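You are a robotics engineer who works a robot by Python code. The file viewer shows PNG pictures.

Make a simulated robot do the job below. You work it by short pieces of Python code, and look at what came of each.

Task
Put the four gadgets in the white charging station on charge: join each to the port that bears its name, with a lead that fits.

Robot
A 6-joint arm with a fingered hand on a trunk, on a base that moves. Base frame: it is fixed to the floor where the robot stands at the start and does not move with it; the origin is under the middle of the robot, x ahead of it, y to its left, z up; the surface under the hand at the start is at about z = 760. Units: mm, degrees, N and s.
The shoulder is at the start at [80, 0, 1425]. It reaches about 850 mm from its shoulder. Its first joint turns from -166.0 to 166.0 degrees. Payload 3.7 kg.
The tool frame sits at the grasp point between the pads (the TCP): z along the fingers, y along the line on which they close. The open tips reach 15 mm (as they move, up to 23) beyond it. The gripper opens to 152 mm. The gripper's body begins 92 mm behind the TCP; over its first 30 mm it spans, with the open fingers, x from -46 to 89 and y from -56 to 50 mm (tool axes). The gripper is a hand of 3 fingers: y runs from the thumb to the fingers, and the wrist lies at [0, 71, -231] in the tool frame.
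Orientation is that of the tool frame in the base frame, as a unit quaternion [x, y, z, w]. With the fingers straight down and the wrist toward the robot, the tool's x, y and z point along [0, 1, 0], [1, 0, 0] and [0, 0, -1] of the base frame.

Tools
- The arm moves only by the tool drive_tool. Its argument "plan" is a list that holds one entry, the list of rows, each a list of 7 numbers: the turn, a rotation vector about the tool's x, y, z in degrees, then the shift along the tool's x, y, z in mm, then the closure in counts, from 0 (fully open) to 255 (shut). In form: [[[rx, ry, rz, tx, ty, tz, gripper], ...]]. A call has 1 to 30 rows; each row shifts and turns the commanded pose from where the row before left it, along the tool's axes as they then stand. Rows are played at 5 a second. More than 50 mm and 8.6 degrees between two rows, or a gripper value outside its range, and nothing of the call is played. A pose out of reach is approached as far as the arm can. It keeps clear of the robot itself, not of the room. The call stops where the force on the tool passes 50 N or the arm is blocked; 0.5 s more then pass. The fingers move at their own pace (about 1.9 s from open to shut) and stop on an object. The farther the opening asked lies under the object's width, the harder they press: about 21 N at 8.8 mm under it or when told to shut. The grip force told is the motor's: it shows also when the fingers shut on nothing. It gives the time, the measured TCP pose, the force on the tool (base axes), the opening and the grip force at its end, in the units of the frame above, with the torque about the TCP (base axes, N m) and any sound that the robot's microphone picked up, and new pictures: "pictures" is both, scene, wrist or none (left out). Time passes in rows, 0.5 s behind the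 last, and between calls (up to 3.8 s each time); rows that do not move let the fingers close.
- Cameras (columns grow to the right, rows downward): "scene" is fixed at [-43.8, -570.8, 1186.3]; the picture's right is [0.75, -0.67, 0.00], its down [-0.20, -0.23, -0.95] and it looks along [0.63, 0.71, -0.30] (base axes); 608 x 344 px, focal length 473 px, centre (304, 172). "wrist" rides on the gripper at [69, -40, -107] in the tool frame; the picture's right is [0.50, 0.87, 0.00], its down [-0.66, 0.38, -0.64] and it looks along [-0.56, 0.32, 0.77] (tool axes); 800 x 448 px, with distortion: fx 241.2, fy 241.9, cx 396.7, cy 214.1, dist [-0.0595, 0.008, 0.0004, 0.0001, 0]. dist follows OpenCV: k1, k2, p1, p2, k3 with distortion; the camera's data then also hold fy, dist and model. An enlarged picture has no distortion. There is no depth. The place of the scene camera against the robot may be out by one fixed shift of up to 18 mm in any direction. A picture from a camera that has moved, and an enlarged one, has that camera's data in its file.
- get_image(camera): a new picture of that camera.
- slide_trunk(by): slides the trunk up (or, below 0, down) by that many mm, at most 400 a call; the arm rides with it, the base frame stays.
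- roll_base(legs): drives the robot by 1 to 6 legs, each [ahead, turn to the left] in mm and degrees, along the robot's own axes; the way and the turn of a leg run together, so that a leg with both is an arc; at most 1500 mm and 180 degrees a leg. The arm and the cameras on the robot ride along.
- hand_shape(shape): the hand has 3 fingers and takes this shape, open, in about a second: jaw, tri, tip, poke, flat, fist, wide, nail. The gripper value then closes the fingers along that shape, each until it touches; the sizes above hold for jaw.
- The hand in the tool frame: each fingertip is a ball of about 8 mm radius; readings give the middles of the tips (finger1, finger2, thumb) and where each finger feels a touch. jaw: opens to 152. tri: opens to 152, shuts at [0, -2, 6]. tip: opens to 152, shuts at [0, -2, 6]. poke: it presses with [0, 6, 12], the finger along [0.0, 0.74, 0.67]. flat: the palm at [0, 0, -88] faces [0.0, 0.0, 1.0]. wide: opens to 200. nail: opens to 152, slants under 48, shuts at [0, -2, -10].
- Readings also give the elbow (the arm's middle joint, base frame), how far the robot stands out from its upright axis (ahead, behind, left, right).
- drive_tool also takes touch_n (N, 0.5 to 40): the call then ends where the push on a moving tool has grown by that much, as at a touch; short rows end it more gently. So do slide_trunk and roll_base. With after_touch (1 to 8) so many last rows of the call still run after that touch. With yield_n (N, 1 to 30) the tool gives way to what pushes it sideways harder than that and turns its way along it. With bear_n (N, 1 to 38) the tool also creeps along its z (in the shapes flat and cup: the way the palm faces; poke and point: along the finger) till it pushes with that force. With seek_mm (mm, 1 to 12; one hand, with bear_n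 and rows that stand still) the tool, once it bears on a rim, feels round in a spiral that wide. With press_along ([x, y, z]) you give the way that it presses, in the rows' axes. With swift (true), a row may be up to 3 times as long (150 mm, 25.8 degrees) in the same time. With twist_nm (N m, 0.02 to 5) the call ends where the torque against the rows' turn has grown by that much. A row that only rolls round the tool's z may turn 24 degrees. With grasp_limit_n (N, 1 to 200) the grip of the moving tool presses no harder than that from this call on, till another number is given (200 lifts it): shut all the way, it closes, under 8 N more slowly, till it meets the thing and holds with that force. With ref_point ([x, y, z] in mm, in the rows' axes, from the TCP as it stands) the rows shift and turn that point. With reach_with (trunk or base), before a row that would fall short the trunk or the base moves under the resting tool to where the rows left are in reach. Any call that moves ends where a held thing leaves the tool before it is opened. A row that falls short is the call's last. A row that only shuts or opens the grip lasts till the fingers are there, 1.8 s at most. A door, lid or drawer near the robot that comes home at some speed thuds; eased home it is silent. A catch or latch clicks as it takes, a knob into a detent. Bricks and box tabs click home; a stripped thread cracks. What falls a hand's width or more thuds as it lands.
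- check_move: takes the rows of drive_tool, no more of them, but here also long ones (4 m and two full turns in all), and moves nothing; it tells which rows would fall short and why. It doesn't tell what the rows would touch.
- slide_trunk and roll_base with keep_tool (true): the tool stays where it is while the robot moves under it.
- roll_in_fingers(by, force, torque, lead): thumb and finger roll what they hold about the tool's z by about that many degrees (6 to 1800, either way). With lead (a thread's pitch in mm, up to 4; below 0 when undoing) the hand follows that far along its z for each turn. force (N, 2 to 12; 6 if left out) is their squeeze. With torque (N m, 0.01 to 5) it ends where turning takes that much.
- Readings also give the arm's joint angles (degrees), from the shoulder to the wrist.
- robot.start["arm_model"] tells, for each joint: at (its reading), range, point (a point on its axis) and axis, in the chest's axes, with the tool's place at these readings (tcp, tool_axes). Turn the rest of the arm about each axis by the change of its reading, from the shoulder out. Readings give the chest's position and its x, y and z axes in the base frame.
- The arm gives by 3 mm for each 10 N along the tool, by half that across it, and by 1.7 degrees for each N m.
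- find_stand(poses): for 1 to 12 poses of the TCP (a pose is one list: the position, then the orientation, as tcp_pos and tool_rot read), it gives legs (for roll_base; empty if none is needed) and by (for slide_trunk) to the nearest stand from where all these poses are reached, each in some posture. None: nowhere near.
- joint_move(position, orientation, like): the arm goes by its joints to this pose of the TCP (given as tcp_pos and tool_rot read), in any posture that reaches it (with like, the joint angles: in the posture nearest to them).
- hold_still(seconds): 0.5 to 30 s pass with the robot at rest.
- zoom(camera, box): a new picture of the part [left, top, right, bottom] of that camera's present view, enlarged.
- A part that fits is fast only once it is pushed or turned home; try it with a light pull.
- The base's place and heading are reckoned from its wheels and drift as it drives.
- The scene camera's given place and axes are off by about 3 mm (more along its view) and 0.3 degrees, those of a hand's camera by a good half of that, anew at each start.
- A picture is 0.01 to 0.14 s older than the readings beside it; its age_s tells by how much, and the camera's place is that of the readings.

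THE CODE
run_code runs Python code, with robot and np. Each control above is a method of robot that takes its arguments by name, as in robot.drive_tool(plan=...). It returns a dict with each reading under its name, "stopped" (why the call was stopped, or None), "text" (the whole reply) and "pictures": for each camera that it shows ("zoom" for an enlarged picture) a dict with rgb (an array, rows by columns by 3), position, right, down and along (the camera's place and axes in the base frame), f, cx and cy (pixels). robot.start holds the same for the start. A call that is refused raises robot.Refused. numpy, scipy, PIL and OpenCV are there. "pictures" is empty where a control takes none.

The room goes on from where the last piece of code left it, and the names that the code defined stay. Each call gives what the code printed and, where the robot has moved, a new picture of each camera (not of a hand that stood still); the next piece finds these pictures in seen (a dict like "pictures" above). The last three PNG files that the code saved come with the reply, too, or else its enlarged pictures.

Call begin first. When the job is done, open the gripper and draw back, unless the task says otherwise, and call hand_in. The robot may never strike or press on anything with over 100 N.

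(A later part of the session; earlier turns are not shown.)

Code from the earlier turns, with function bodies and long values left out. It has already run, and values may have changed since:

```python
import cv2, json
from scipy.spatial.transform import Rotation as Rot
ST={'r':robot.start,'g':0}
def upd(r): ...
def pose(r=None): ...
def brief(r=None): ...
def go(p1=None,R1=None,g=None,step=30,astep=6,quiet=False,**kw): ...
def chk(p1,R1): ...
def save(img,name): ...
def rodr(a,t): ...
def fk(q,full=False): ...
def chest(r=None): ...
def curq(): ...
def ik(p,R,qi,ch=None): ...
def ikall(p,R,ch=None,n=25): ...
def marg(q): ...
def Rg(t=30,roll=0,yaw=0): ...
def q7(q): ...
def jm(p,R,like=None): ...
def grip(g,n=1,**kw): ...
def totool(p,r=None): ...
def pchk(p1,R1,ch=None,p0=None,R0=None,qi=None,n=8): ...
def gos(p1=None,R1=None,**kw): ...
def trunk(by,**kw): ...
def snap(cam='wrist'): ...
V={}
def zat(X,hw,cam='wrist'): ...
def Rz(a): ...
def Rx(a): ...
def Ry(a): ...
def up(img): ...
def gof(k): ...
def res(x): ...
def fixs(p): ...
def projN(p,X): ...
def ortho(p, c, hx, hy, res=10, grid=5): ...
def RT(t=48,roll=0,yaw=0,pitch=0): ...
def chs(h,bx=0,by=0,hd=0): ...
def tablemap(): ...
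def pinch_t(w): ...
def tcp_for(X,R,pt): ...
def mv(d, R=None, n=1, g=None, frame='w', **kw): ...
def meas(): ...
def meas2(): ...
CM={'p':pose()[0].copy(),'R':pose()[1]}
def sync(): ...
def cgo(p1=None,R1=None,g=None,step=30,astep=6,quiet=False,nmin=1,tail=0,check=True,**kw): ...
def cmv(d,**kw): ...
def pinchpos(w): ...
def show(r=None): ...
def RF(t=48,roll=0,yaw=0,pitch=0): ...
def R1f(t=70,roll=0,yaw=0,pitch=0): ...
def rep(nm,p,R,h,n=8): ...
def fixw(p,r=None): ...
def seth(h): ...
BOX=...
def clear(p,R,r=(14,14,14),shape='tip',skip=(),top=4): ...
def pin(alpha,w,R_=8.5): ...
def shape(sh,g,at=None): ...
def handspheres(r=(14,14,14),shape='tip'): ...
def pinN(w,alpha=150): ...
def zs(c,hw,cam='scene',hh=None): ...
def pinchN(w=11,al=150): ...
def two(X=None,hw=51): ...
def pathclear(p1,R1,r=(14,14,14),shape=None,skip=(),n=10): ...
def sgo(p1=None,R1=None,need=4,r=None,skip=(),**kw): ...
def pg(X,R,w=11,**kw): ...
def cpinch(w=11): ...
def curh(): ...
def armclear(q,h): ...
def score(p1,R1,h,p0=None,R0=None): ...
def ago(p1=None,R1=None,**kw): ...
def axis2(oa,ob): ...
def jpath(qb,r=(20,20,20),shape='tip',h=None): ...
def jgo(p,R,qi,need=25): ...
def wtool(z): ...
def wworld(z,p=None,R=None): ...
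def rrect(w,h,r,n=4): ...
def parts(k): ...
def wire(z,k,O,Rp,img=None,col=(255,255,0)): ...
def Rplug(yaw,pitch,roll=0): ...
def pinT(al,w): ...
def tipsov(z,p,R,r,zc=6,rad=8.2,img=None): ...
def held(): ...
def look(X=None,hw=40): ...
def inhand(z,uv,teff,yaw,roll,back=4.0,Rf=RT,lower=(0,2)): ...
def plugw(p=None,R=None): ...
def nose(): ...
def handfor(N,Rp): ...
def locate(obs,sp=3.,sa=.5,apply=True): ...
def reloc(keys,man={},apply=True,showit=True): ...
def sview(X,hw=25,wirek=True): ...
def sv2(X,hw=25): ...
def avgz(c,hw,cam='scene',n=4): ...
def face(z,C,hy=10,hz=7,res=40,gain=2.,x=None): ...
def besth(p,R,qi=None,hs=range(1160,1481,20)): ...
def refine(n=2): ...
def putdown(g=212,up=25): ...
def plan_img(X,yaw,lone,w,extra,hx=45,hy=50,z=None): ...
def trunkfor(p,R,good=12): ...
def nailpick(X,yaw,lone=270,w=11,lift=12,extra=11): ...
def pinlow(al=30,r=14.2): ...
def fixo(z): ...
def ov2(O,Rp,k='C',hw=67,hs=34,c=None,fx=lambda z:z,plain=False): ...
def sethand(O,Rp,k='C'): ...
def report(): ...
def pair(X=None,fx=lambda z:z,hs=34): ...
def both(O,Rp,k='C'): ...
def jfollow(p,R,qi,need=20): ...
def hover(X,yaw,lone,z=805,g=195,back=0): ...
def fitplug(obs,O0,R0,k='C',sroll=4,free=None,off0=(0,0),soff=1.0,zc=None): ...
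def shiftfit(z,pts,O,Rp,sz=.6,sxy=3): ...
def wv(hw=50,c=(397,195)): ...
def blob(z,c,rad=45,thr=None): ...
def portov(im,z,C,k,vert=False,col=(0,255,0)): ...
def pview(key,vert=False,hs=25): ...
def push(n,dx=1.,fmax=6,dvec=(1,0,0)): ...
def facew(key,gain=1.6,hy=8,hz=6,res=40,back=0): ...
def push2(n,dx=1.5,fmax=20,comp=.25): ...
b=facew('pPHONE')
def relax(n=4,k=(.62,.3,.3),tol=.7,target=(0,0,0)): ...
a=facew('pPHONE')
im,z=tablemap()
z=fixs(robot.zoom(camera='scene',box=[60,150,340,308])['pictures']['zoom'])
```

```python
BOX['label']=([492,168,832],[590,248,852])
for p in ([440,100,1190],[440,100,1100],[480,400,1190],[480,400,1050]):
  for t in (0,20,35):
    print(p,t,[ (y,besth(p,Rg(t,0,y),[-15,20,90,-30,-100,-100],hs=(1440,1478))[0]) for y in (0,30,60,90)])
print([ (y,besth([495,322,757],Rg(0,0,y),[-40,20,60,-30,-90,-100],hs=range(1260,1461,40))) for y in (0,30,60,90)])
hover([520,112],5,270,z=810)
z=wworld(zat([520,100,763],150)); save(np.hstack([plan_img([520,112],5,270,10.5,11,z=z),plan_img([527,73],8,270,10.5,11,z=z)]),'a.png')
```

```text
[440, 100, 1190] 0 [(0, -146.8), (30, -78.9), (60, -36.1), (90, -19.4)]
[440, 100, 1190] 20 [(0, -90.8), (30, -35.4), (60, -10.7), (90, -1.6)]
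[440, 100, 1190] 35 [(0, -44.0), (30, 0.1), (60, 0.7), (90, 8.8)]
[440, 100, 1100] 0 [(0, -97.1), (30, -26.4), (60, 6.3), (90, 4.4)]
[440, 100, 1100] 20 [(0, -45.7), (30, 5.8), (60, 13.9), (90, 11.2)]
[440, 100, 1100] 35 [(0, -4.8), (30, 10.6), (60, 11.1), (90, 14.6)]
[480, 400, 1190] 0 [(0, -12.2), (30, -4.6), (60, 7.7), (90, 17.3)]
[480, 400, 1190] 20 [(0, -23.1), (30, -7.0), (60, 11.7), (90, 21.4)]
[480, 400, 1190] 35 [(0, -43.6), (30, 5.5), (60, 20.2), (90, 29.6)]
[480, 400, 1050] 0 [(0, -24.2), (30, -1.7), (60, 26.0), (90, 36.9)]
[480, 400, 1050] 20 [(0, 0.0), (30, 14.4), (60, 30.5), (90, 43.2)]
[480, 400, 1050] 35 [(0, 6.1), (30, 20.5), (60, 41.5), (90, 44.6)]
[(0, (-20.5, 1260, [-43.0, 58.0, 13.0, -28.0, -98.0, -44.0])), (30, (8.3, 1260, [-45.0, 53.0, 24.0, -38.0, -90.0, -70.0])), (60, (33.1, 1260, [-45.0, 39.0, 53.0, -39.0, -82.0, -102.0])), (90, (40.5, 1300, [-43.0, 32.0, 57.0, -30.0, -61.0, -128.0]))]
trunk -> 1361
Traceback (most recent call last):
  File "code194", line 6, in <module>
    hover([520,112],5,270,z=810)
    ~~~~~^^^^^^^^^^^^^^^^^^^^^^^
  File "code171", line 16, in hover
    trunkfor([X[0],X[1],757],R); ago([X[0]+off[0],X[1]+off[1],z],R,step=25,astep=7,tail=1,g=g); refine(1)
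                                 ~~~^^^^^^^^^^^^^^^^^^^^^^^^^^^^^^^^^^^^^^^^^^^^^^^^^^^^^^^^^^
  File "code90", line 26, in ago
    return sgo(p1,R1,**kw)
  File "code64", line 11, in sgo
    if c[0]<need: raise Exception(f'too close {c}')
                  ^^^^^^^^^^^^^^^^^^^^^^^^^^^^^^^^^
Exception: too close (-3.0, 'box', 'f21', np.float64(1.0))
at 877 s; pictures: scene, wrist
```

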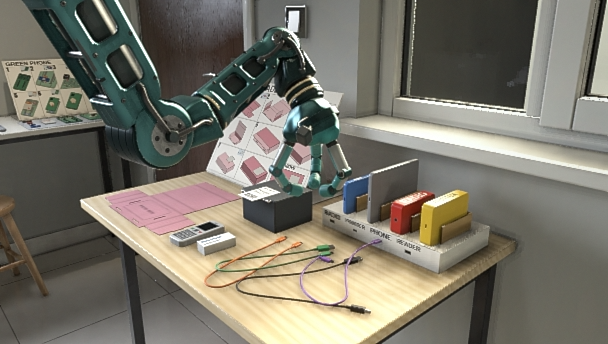

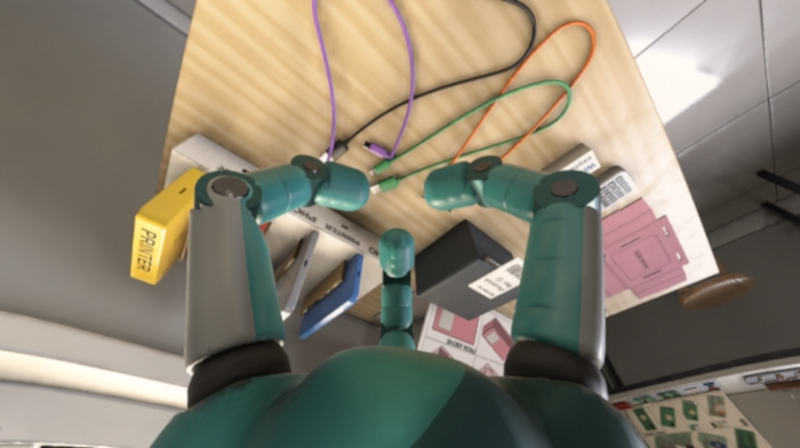

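```python
def hover(X,yaw,lone=270,z=805,g=200,off=14):
    R=Rg(0,0,yaw); o=R.apply([.866,-.5,0])*off
    ago([X[0]+o[0],X[1]+o[1],z],R,step=25,astep=7,tail=1,g=g); refine(1)
hover([527,73],8)
save(plan_img([527,73],8,270,10.5,11),'a.png')
```

```text
refine [-0.27  0.12 -0.47] [-0.02  0.34  0.26]
at 880 s; pictures: scene, wrist, a.png
```

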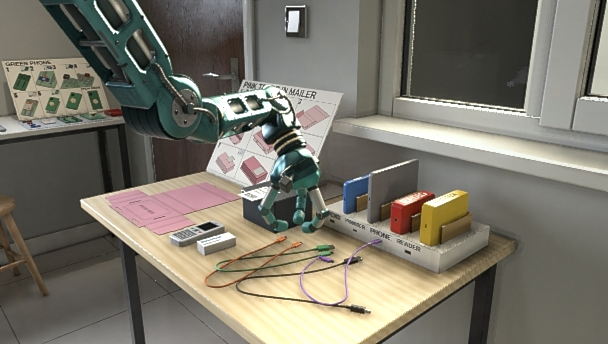

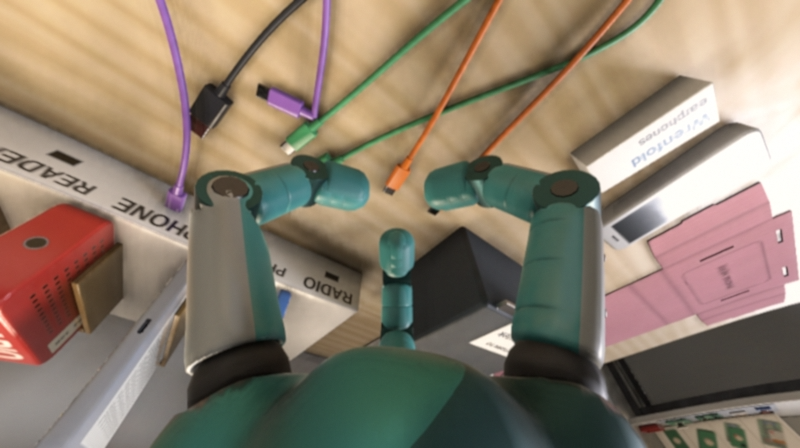

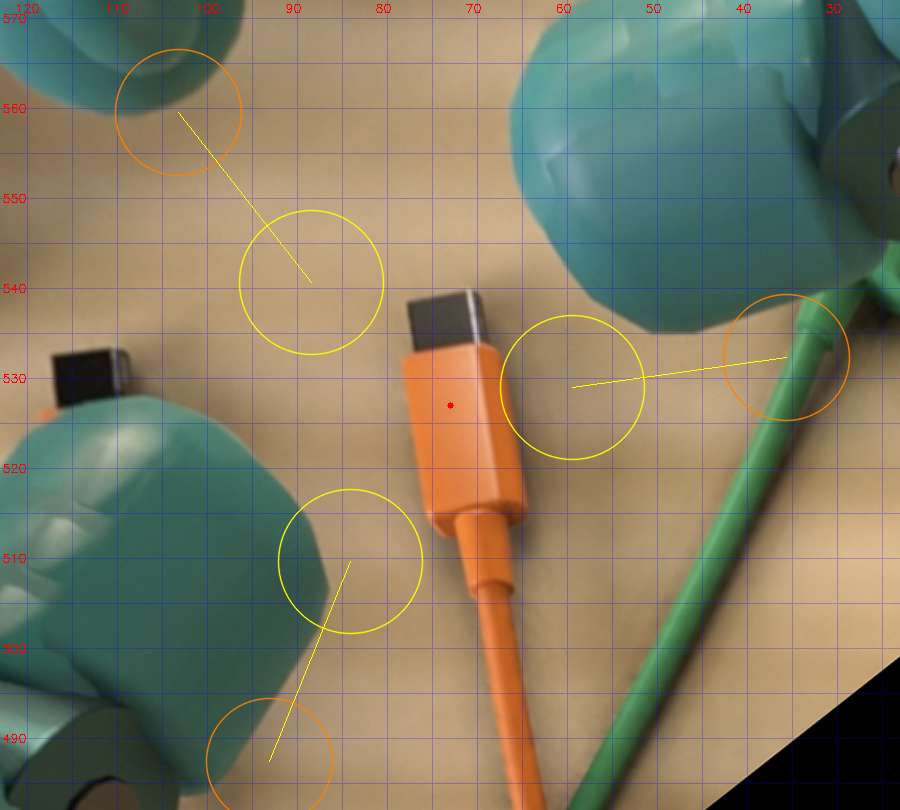

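```python
ok=nailpick([523.3,71],9,lone=270,w=10.5,extra=12); assert ok
ago([480,80,860],Rg(0,0,30),step=14,astep=5); held()
r=upd(robot.slide_trunk(by=float(1476-curh()))); sync(); held(); print(CM['p'])
sgo([440,90,1080],Rg(25,0,60),step=14,astep=4,tail=3); held(); show()
save(cv2.resize(zs([300,190],200,hh=150)['rgb'],None,fx=1.8,fy=1.8),'b.png')
```

```text
z [523.7, 76.0, 758.4] F [-0.1, -0.5, 1.3] w 22.7 gf 0.1 tips [[17.4, 9.9, -9.2], [-16.7, 9.7, -10.1], [-0.1, -19.9, -10.0]] touch [[16.9, 9.5, -1.8], None, None] stopped in row 21: the force on the tool changed by as much as was asked; the commanded pose now lies on the row's line, as far along as the tool got
z [521.6, 75.1, 758.0] F [0.16, 0.11, 2.95] w 22.7 gf 0.0 tips [[17.4, 9.9, -9.2], [-16.7, 9.7, -10.1], [-0.1, -19.9, -10.0]] touch [[17.0, 10.2, -2.2], [-17.0, 10.5, -2.6], [-0.3, -20.8, -2.1]] 
z [522.1, 75.5, 758.2] F [-0.23, 0.27, 3.18] w 12.6 gf 5.2 tips [[12.7, 6.6, -9.8], [-9.7, 5.6, -9.1], [0.2, -17.2, -9.4]] touch [[11.8, 5.5, -2.7], [-7.9, 1.0, -3.8], [0.1, -10.1, -7.5]] 
z [522.4, 75.6, 768.5] F [0.12, 0.23, -0.03] w 11.4 gf 4.4 tips [[10.8, 6.7, -11.1], [-9.5, 5.8, -10.6], [-0.2, -15.1, -10.2]] touch [[9.0, -1.1, -3.4], [-8.0, -0.3, -4.6], [0.4, -9.9, -5.9]] 
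[480.   79.5 973.3]
z [439.4, 88.8, 1080.8] F [-0.09, -0.18, -0.03] w 11.1 gf 3.5 tips [[11.0, 6.3, -10.9], [-9.5, 5.8, -10.6], [-0.2, -15.1, -10.2]] touch [[9.2, -1.5, -3.8], [-7.6, -1.1, -3.9], [0.1, -9.8, -4.8]]
at 896 s; pictures: scene, wrist, pick.png, b.png
```

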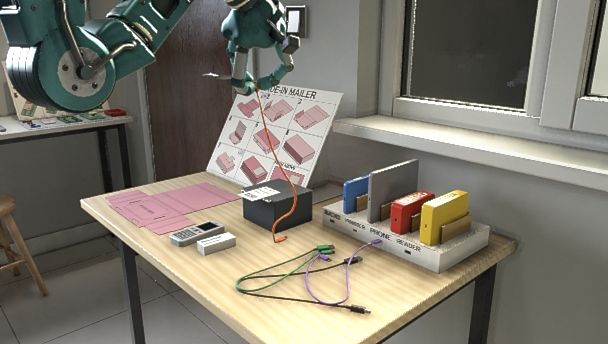

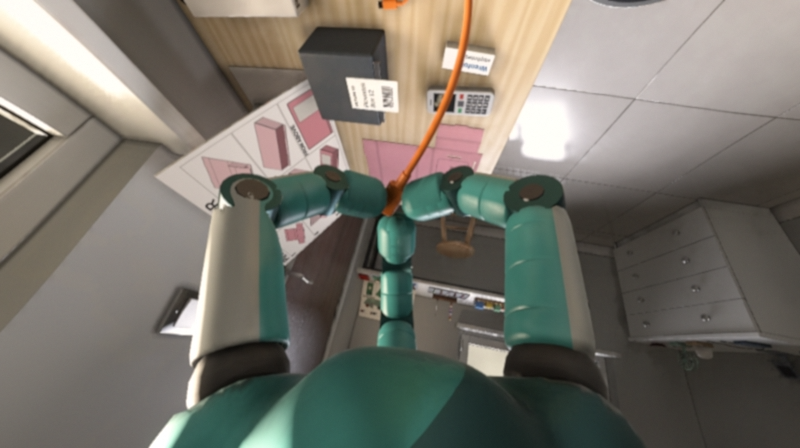

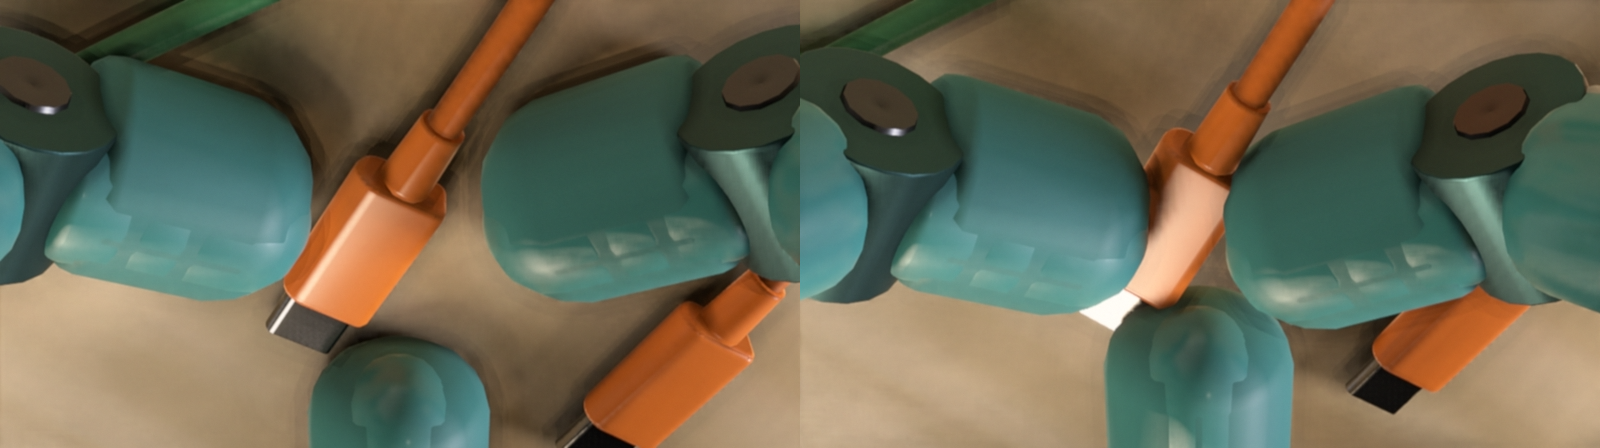

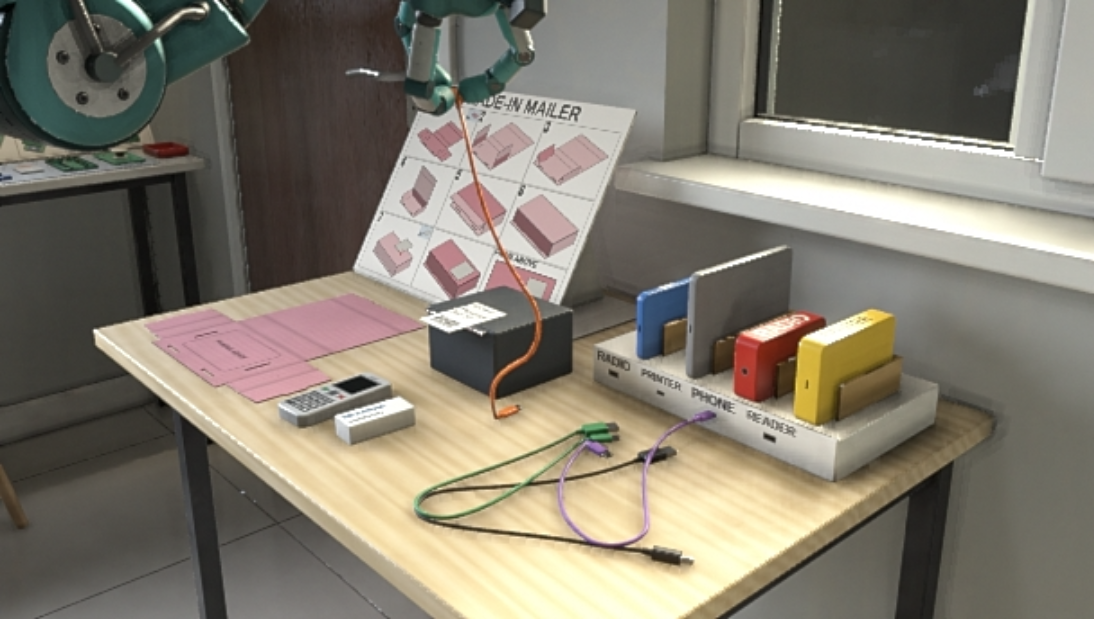

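```python
ago([385,95,990],Rg(10,0,50),step=14,astep=4); held()
a=zs([290,240],120)['rgb']
ago([420,85,890],Rg(0,0,25),step=14,astep=4); held()
b=zs([290,240],120)['rgb']
ago([535,72,790],Rg(0,0,5),step=14,astep=4,tail=1); held(); show()
save(np.hstack([a,b]),'b.png'); im,z=tablemap(); save(im,'map.png')
```

```text
trunk -> 1383
z [534.1, 70.7, 790.9] F [0.3, 0.0, 0.8] w 11.2 gf 4.8 tips [[10.6, 5.8, -11.1], [-10.0, 6.2, -10.6], [-0.2, -15.1, -10.2]] touch [[9.4, -1.2, -4.8], [-8.8, -1.0, -5.5], [1.7, -9.9, -3.3]]
at 906 s; pictures: scene, wrist, b.png, map.png
```

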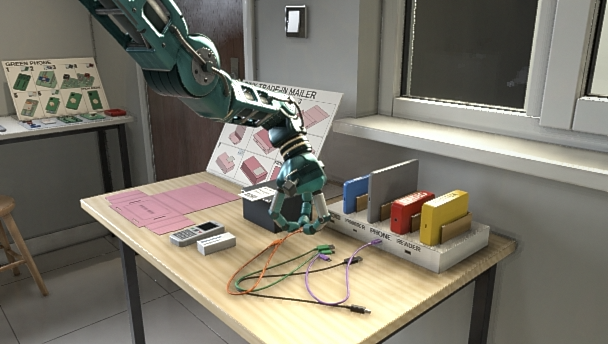

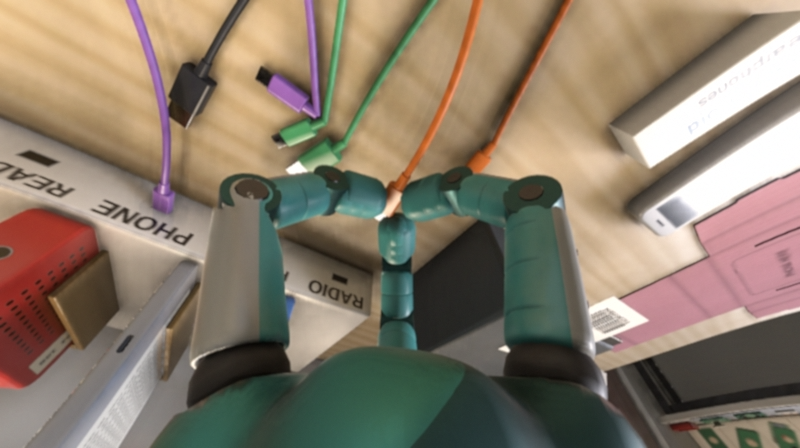

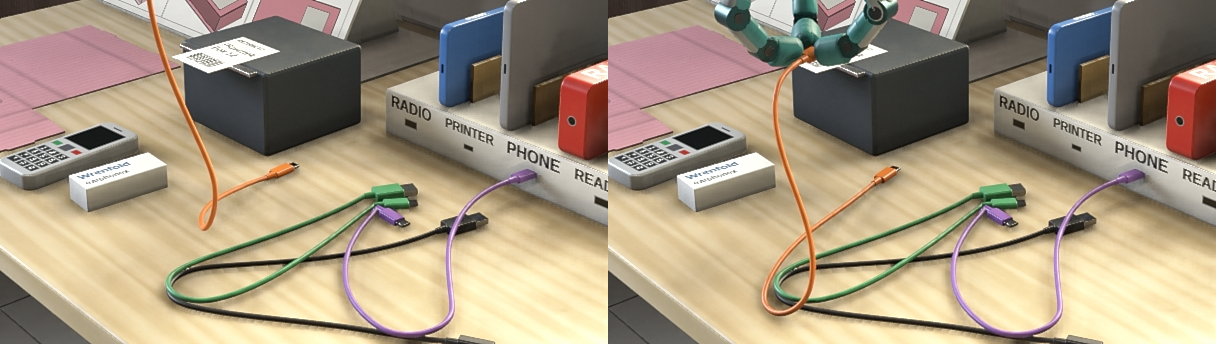

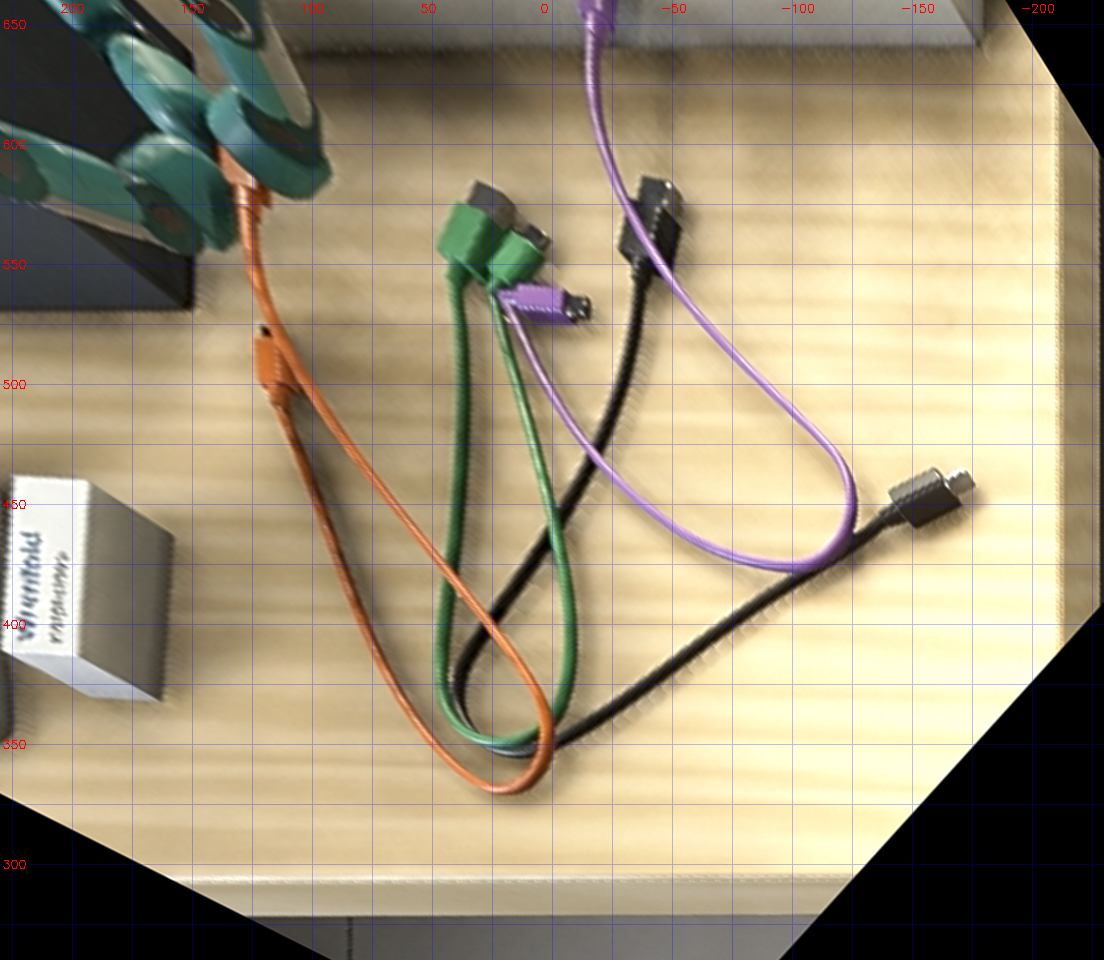

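```python
ago([470,120,930],Rg(0,0,5),step=14,astep=4); held()
ago([430,170,960],Rg(0,0,0),step=14,astep=4,tail=2); held()
a=zs([270,225],130)['rgb']
ago([450,150,890],Rg(0,0,-10),step=12,astep=4); held()
b=zs([270,225],130)['rgb']
ago([490,95,830],Rg(0,0,-15),step=12,astep=4); held()
ago([538,70,785],Rg(0,0,-10),step=12,astep=4,tail=1); held(); show()
save(np.hstack([a,b]),'b.png'); im,z=tablemap(); save(im,'map.png')
```

```text
Traceback (most recent call last):
  File "code198", line 1, in <module>
    ago([470,120,930],Rg(0,0,5),step=14,astep=4); held()
    ~~~^^^^^^^^^^^^^^^^^^^^^^^^^^^^^^^^^^^^^^^^^
  File "code90", line 23, in ago
    if b[0]<.3 and s0<.5: raise Exception(f'no trunk height {b} {s0}')
                          ^^^^^^^^^^^^^^^^^^^^^^^^^^^^^^^^^^^^^^^^^^^^
Exception: no trunk height (np.float64(-17.27552671244981), np.int64(1402)) -30.225653442045985
at 906 s; pictures: none, as the robot has not moved
```

```python
def ride(dz):
    dz=float(np.clip(dz,1150-curh(),1478-curh()))
    if abs(dz)<3: return
    if dz<0:
        c=pathclear(CM['p']+[0,0,dz],CM['R'],tuple(float(np.hypot(t[0],t[1])) for t in ST['r']['fingertips']))
        assert c[0]>8,c
    r=upd(robot.slide_trunk(by=dz)); sync()
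    if r['stopped']: print('TRUNK',r['stopped'])
ago([500,85,830],Rg(0,0,8),step=14,astep=4); ride(95); held()
sgo([450,160,950],Rg(10,0,8),step=14,astep=4,tail=2); held(); print(curq())
a=zs([270,225],130)['rgb']
sgo([455,150,900],Rg(5,0,-5),step=12,astep=4); held()
b=zs([270,225],130)['rgb']
sgo([480,90,880],Rg(0,0,-10),step=12,astep=4); held(); ride(-60)
ago([538,70,785],Rg(0,0,-10),step=12,astep=4,tail=1); held(); show()
save(np.hstack([a,b]),'b.png'); im,z=tablemap(); save(im,'map.png')
```

```text
[ -35.    15.9   87.   -42.1 -109.9  -71.9]
trunk -> 1360
z [538.6, 68.5, 783.2] F [0.6, 0.2, 0.0] w 11.9 gf 5.0 tips [[10.7, 6.9, -10.5], [-10.0, 6.2, -10.6], [-0.2, -15.1, -10.2]] touch [[8.7, -0.3, -5.8], [-8.1, 0.1, -4.4], [2.6, -9.9, -3.2]]
at 920 s; pictures: scene, wrist, b.png, map.png
```

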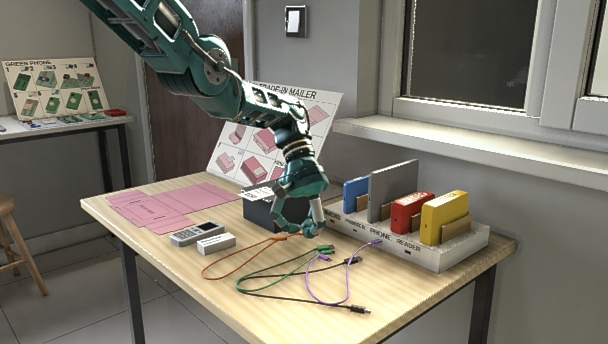

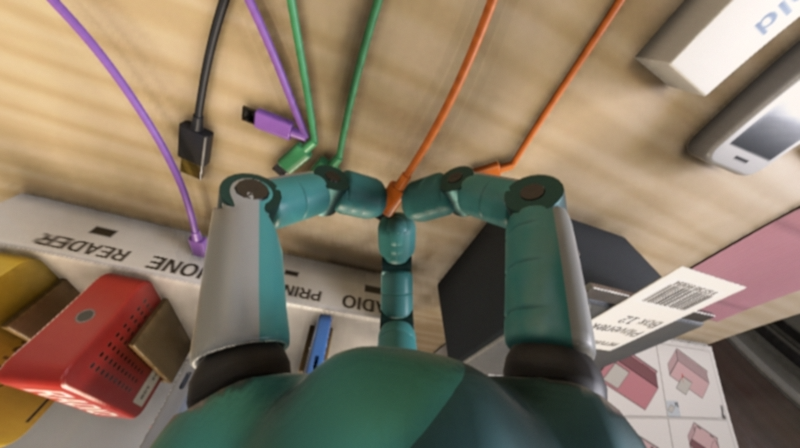

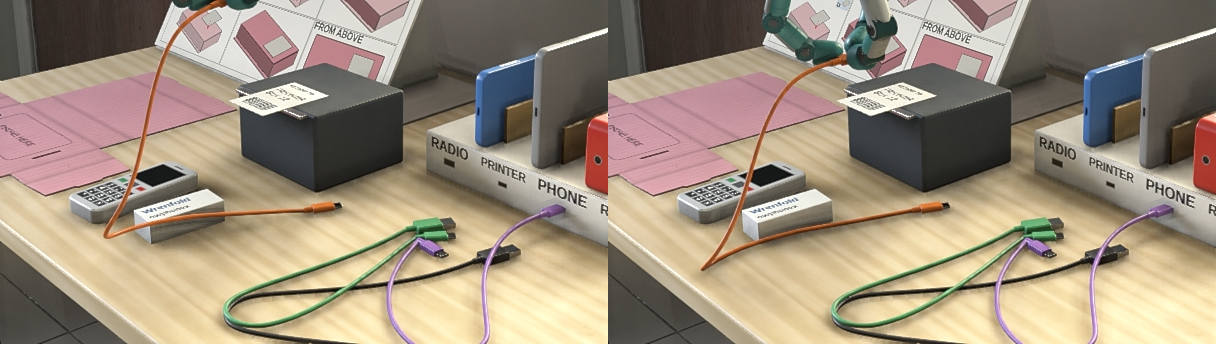

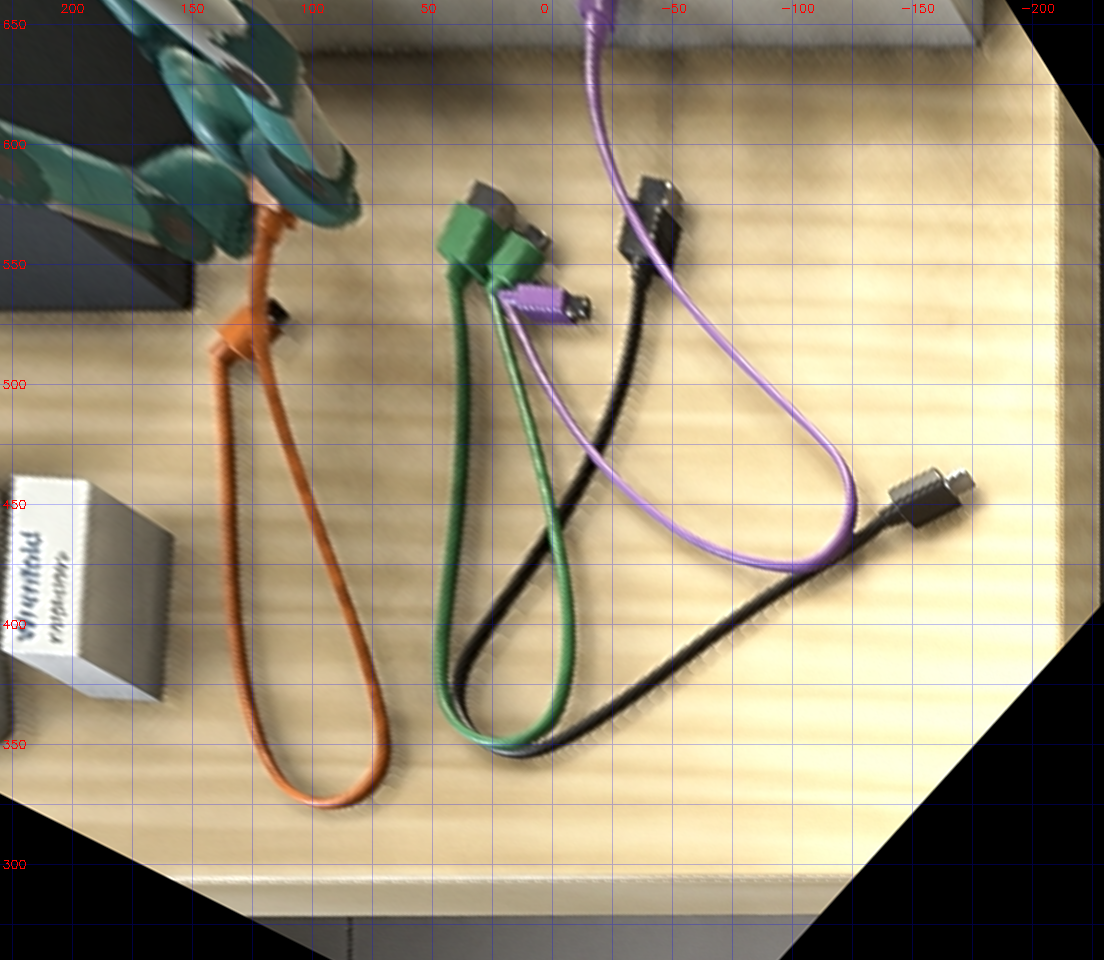

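```python
ago([524,80,770],Rg(0,0,0),step=8,astep=4,need=1); putdown(g=214,up=30)
ago([510,40,870],Rg(0,0,20),step=25)
shape('tip',199)
ago([545,5,815],Rg(0,0,30),step=20,tail=1); refine(1)
z=wworld(zat([550,15,763],150)); save(ortho(z,[550,20,764],55,65,res=7),'a.png')
```

```text
z [525.3, 79.6, 759.0] F [0.1, 0.0, 1.2] w 11.2 gf 4.9 tips [[10.7, 6.9, -10.5], [-10.0, 6.2, -10.6], [-0.2, -15.1, -10.2]] touch [[9.9, -0.8, -6.2], [-8.1, 0.0, -4.7], [2.0, -8.9, -3.8]] stopped in row 9: the force on the tool changed by as much as was asked; the commanded pose now lies on the row's line, as far along as the tool got
refine [-1.1   0.97  1.47] [-0.14  0.24 -0.09]
at 933 s; pictures: scene, wrist, a.png
```

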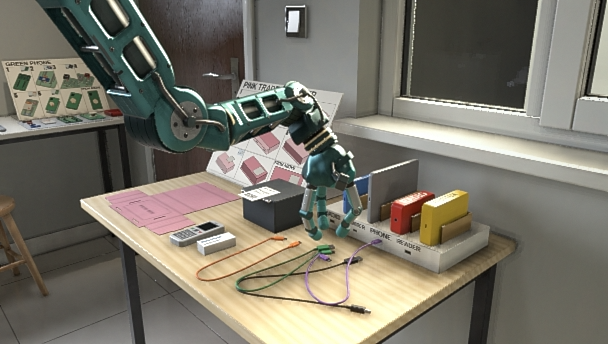

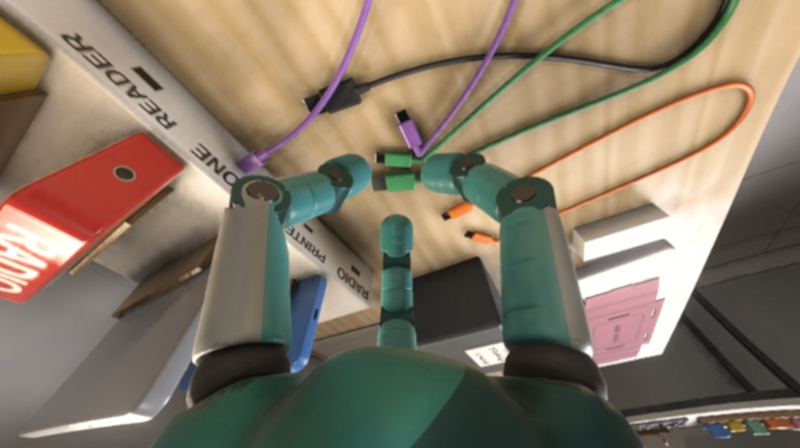

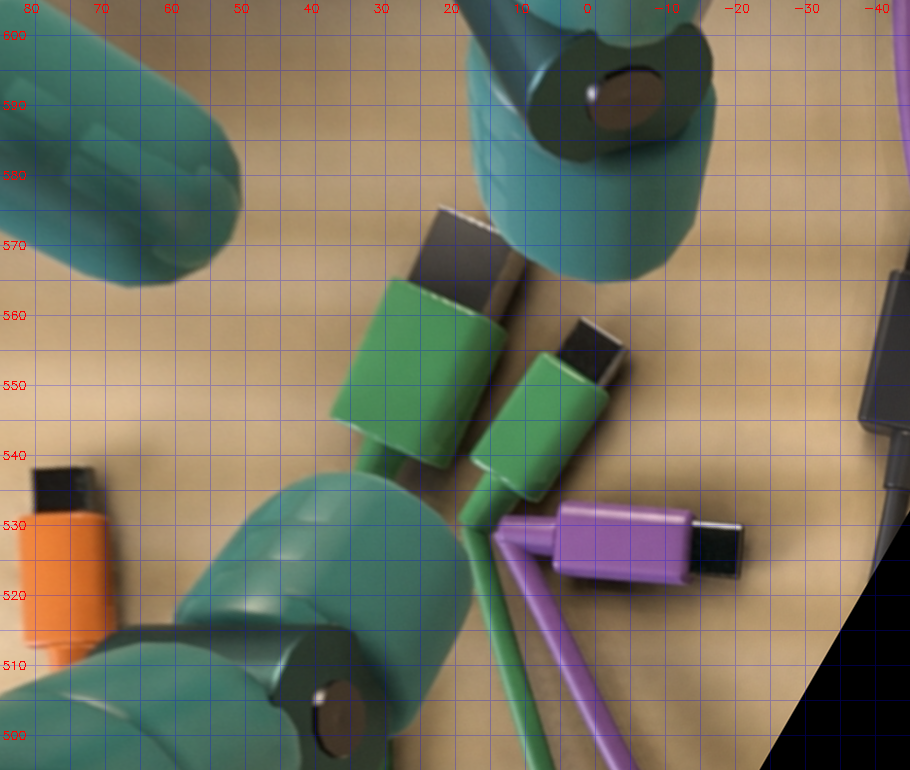

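```python
def fpose(tip,az,al=270,tilt=15):
    yaw=az-{270:-90,150:30,30:150}[al]; e=np.array([np.cos(np.radians(az)),np.sin(np.radians(az)),0])
    R=Rot.from_rotvec(np.radians(tilt)*np.cross([0,0,1.],e))*Rg(0,0,yaw); t=np.array(ST['r']['fingertips'][{30:0,150:1,270:2}[al]]); r=np.hypot(t[0],t[1])
    return np.array(tip,float)-R.apply([r*np.cos(np.radians(al)),r*np.sin(np.radians(al)),6]),R
def fpush(path,az,al=270,tilt=15,lift=.7,up=30):
    p,R=fpose([*path[0],790],az,al,tilt); trunkfor(p-[0,0,25],R); ago(p,R,step=20,astep=6,tail=1)
    r=cmv([0,0,-13],step=6,quiet=True,touch_n=2)
    if not r['stopped']: r=cmv([0,0,-13],step=1,touch_n=1.5,quiet=True)
    show(); z=CM['p'][2]+lift; z0=p[2]-790+768
    print('table at',round(CM['p'][2]-z0,1))
    if CM['p'][2]-z0>3: cmv([0,0,20],quiet=True); return False
    cmv([0,0,lift],quiet=True)
    for xy in path[1:]:
        q,_=fpose([*xy,790],az,al,tilt); r=sgo([q[0],q[1],z],need=-9,step=5,touch_n=3)
        if r['stopped']: print(r['stopped']); break
    cmv([0,0,up],step=10,quiet=True,tail=1); return True
fpush([(572,-3),(569,12),(570,25),(569,38),(567,46)],-70)
ago([550,30,815],Rg(0,0,40),step=20,tail=1); refine(1)
z=wworld(zat([550,35,763],150)); save(ortho(z,[550,35,764],55,65,res=7),'a.png')
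```

```text
z [564.0, 17.6, 782.0] F [-0.3, -0.6, 1.0] w 33.1 gf 0.1 tips [[20.9, 12.2, 6.3], [-20.8, 12.3, 5.6], [-0.1, -25.1, 6.4]] touch [None, None, [-0.1, -26.9, 15.8]] stopped in row 8: the force on the tool changed by as much as was asked; the commanded pose now lies on the row's line, as far along as the tool got
table at 1.7
refine [0.47 0.07 0.13] [ 0.22 -0.04  0.17]
at 946 s; pictures: scene, wrist, a.png
```

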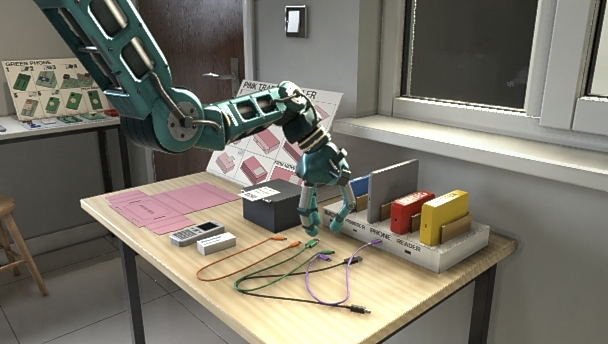

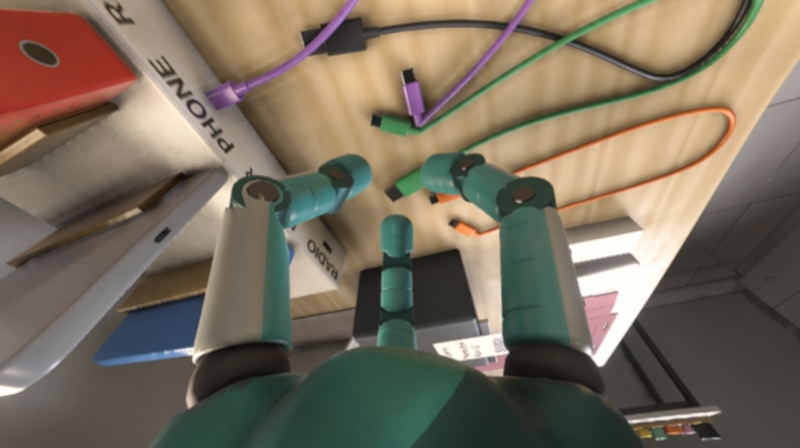

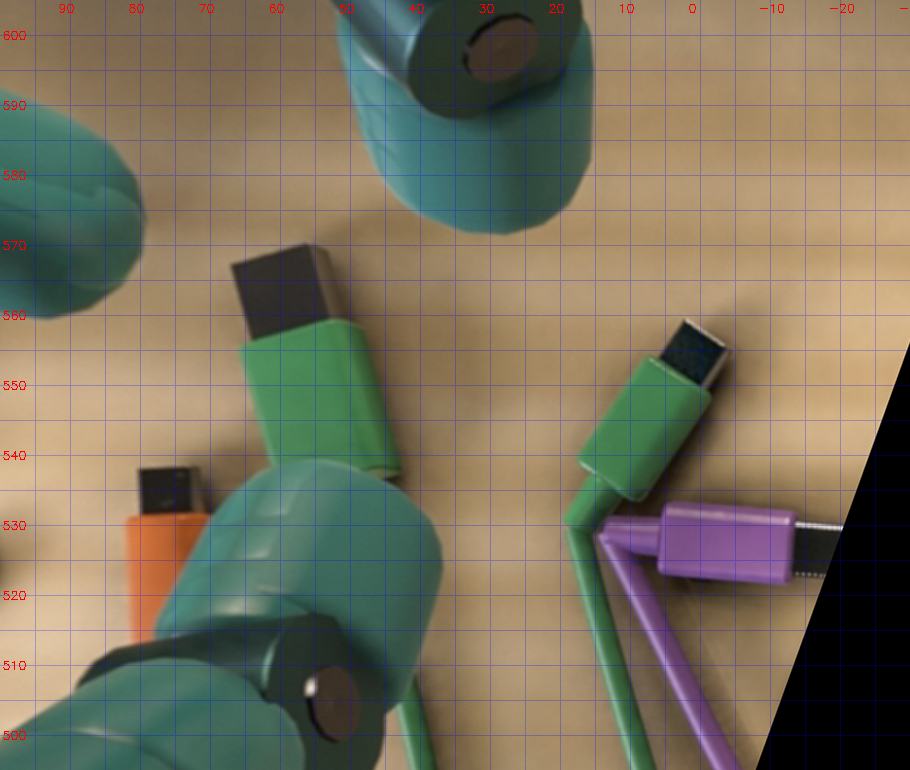

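```python
ago([540,25,872],Rg(0,0,40),tail=1); shape('nail',200); brief()
```

```text
t 951.2 stop: None | p [539.6  25.  873.4] | F [0.4, 0.1, -1.1] T [0.0, -0.01, -0.02] | w 33.3 gf 0.0 | q [-10.7, 22.2, 0.0, 85.4, -33.9, -86.0, -123.6]
    {'mean force': [0.15, -0.09, -0.02], 'fingertips': [[20.7, 12.0, -9.7], [-20.5, 11.9, -9.9], [0.0, -24.1, -10.6]], "joints allow a turn about the tool's z of": [60.0, -40.0]}
at 951 s; pictures: scene, wrist
```

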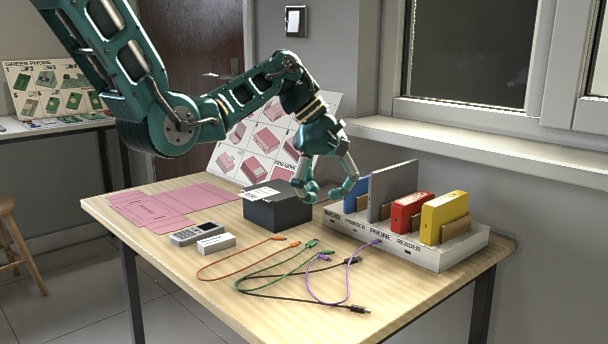

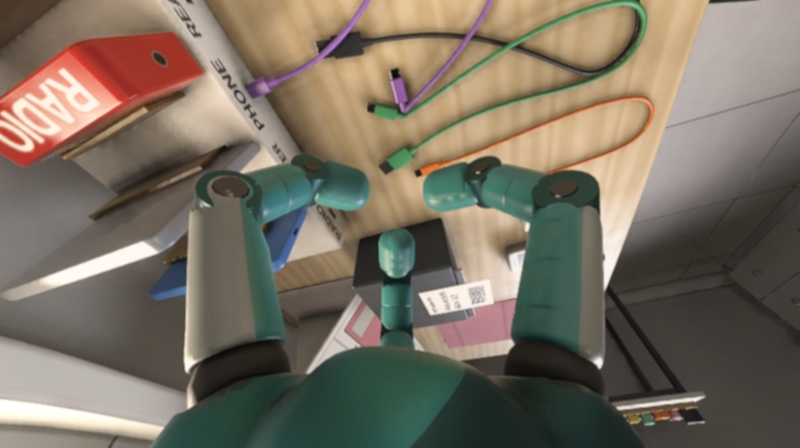

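```python
refine(1)
z=wworld(zat([540,40,763],120)); V['m']=z
im=ortho(z,[535,40,764],55,65,res=7)
save(im,'a.png'); save(z['rgb'],'b.png')
```

```text
refine [-0.6  -0.13  0.13] [ 0.25 -0.03  0.13]
at 952 s; pictures: scene, wrist, a.png, b.png
```

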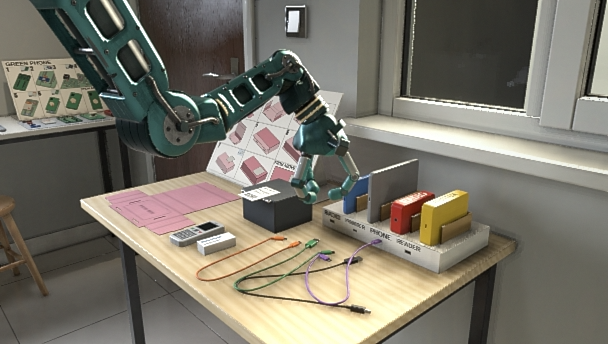

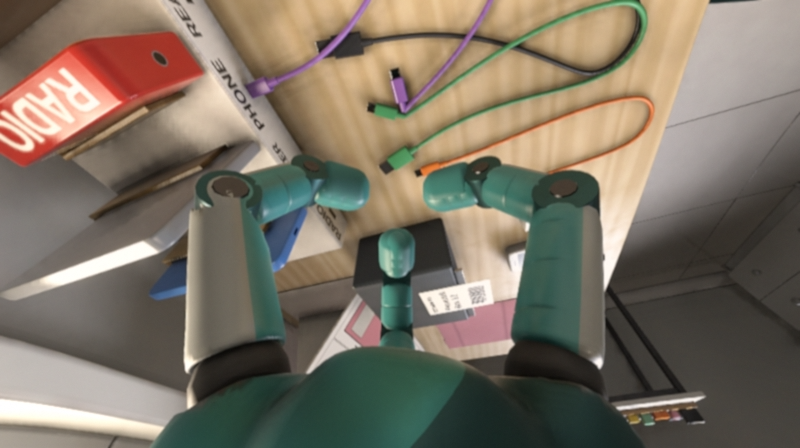

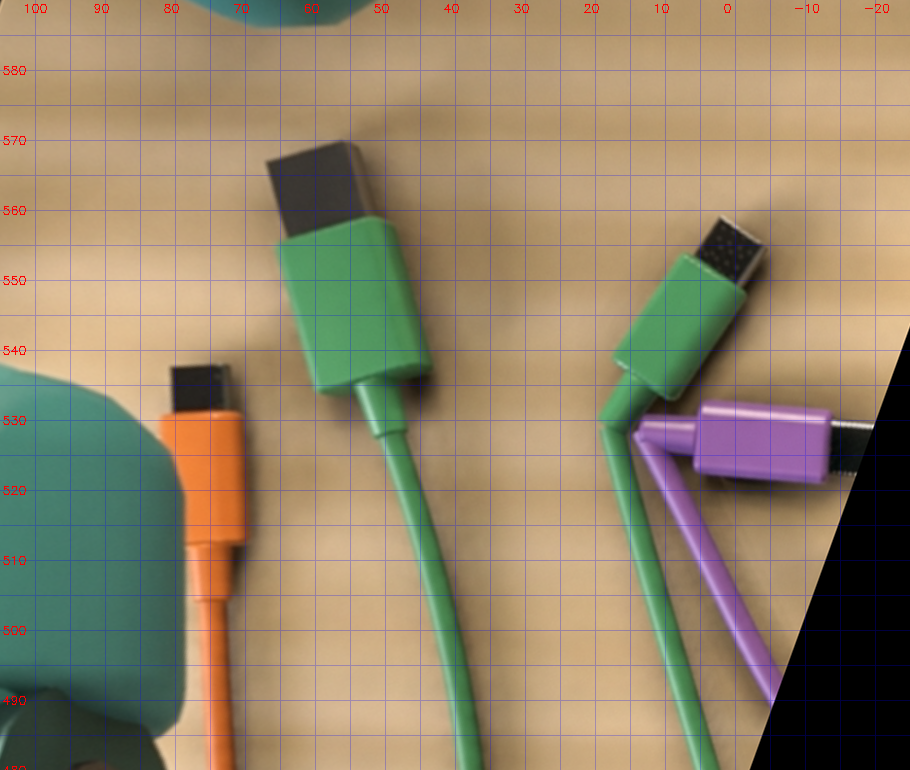

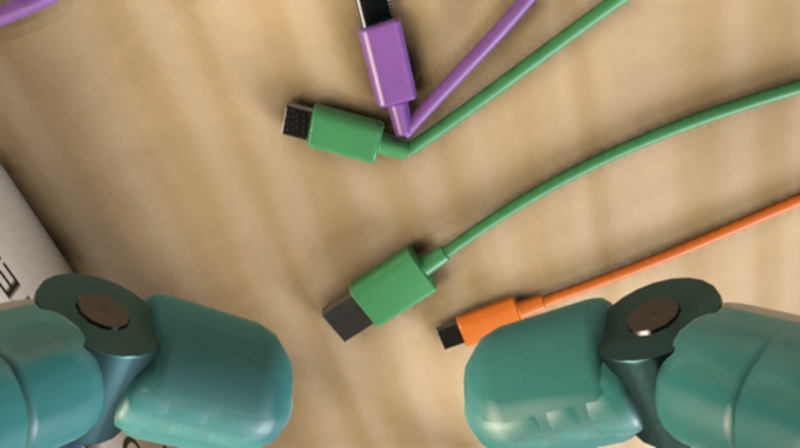

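```python
X=[546.5,54]
hover(X,17)
z=wworld(zat([X[0],X[1],763],130)); V['m']=z
save(np.hstack([plan_img(X,17,270,15,10,hx=45,hy=45,z=z)]),'a.png')
```

```text
refine [-1.19  1.07 -0.7 ] [-0.18  0.17 -0.13]
at 955 s; pictures: scene, wrist, a.png
```

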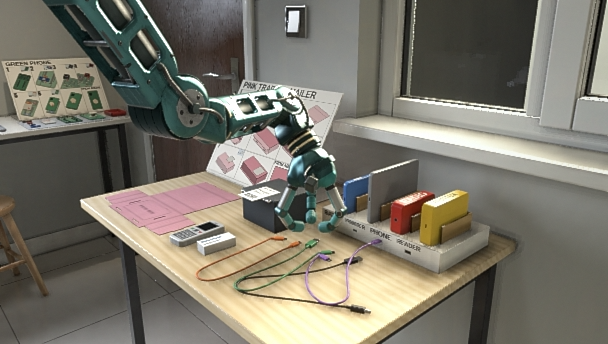

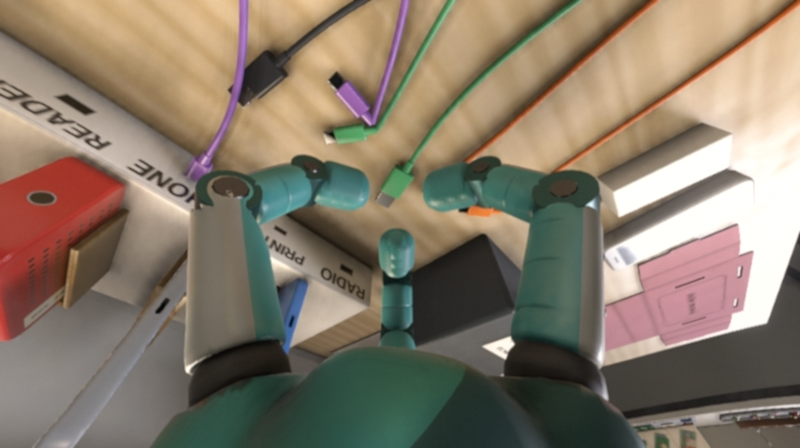

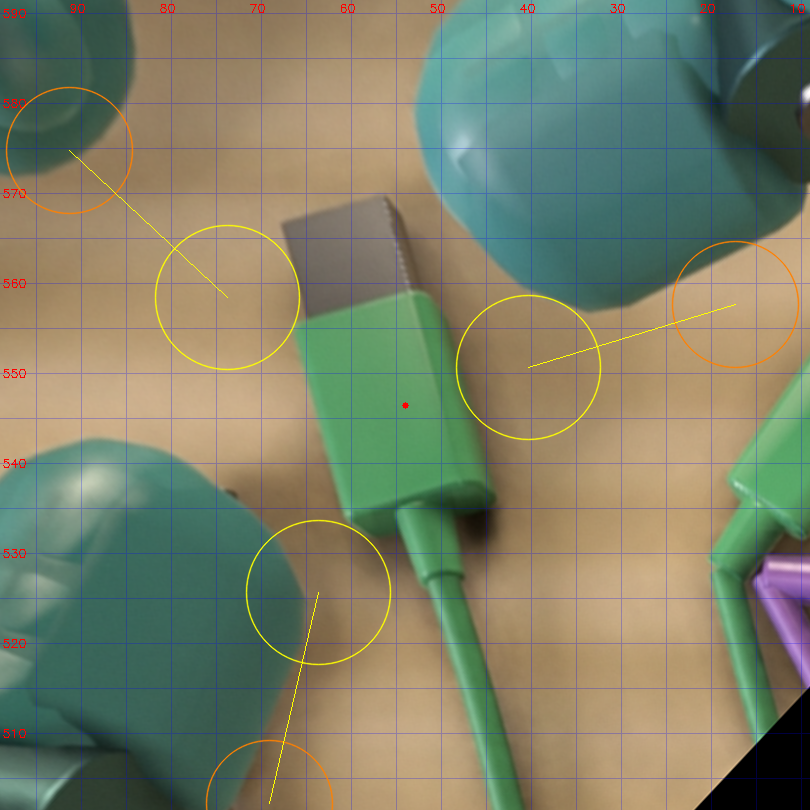

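```python
X=[546.3,54.5]
im=plan_img(X,17,270,7.6,24,hx=45,hy=45,z=V['m']); save(im,'a.png')
ok=nailpick(X,17,270,7.6,extra=24); print(ok)
```

```text
z [546.9, 55.9, 758.2] F [0.3, 0.1, 0.8] w 32.4 gf 0.0 tips [[20.7, 12.0, -9.7], [-20.5, 11.9, -9.9], [0.1, -23.9, -10.3]] touch [None, [-20.7, 12.4, -2.6], [-0.1, -24.6, -1.8]] stopped in row 21: the force on the tool changed by as much as was asked; the commanded pose now lies on the row's line, as far along as the tool got
z [546.9, 55.6, 758.3] F [-0.26, -0.27, 2.45] w 32.5 gf 0.0 tips [[20.7, 12.0, -9.7], [-20.5, 11.9, -9.9], [0.1, -23.9, -10.3]] touch [None, None, [0.6, -23.3, -1.9]] 
z [548.0, 57.7, 757.8] F [-0.13, -0.11, 3.04] w 20.9 gf 5.5 tips [[15.0, 8.7, -10.7], [-14.2, 8.6, -11.6], [0.1, -19.5, -10.9]] touch [[11.7, 6.2, -7.3], [-12.7, 4.5, -5.0], [-1.1, -14.2, -6.5]] 
z [547.1, 55.7, 768.4] F [-0.02, -0.53, 0.18] w 20.0 gf 5.3 tips [[15.0, 8.7, -10.7], [-13.5, 7.8, -9.9], [-0.2, -17.9, -10.6]] touch [[10.7, 3.9, -9.2], [-10.9, 2.7, -5.2], [-1.7, -12.6, -8.9]] 
True
at 963 s; pictures: scene, wrist, a.png, pick.png
```

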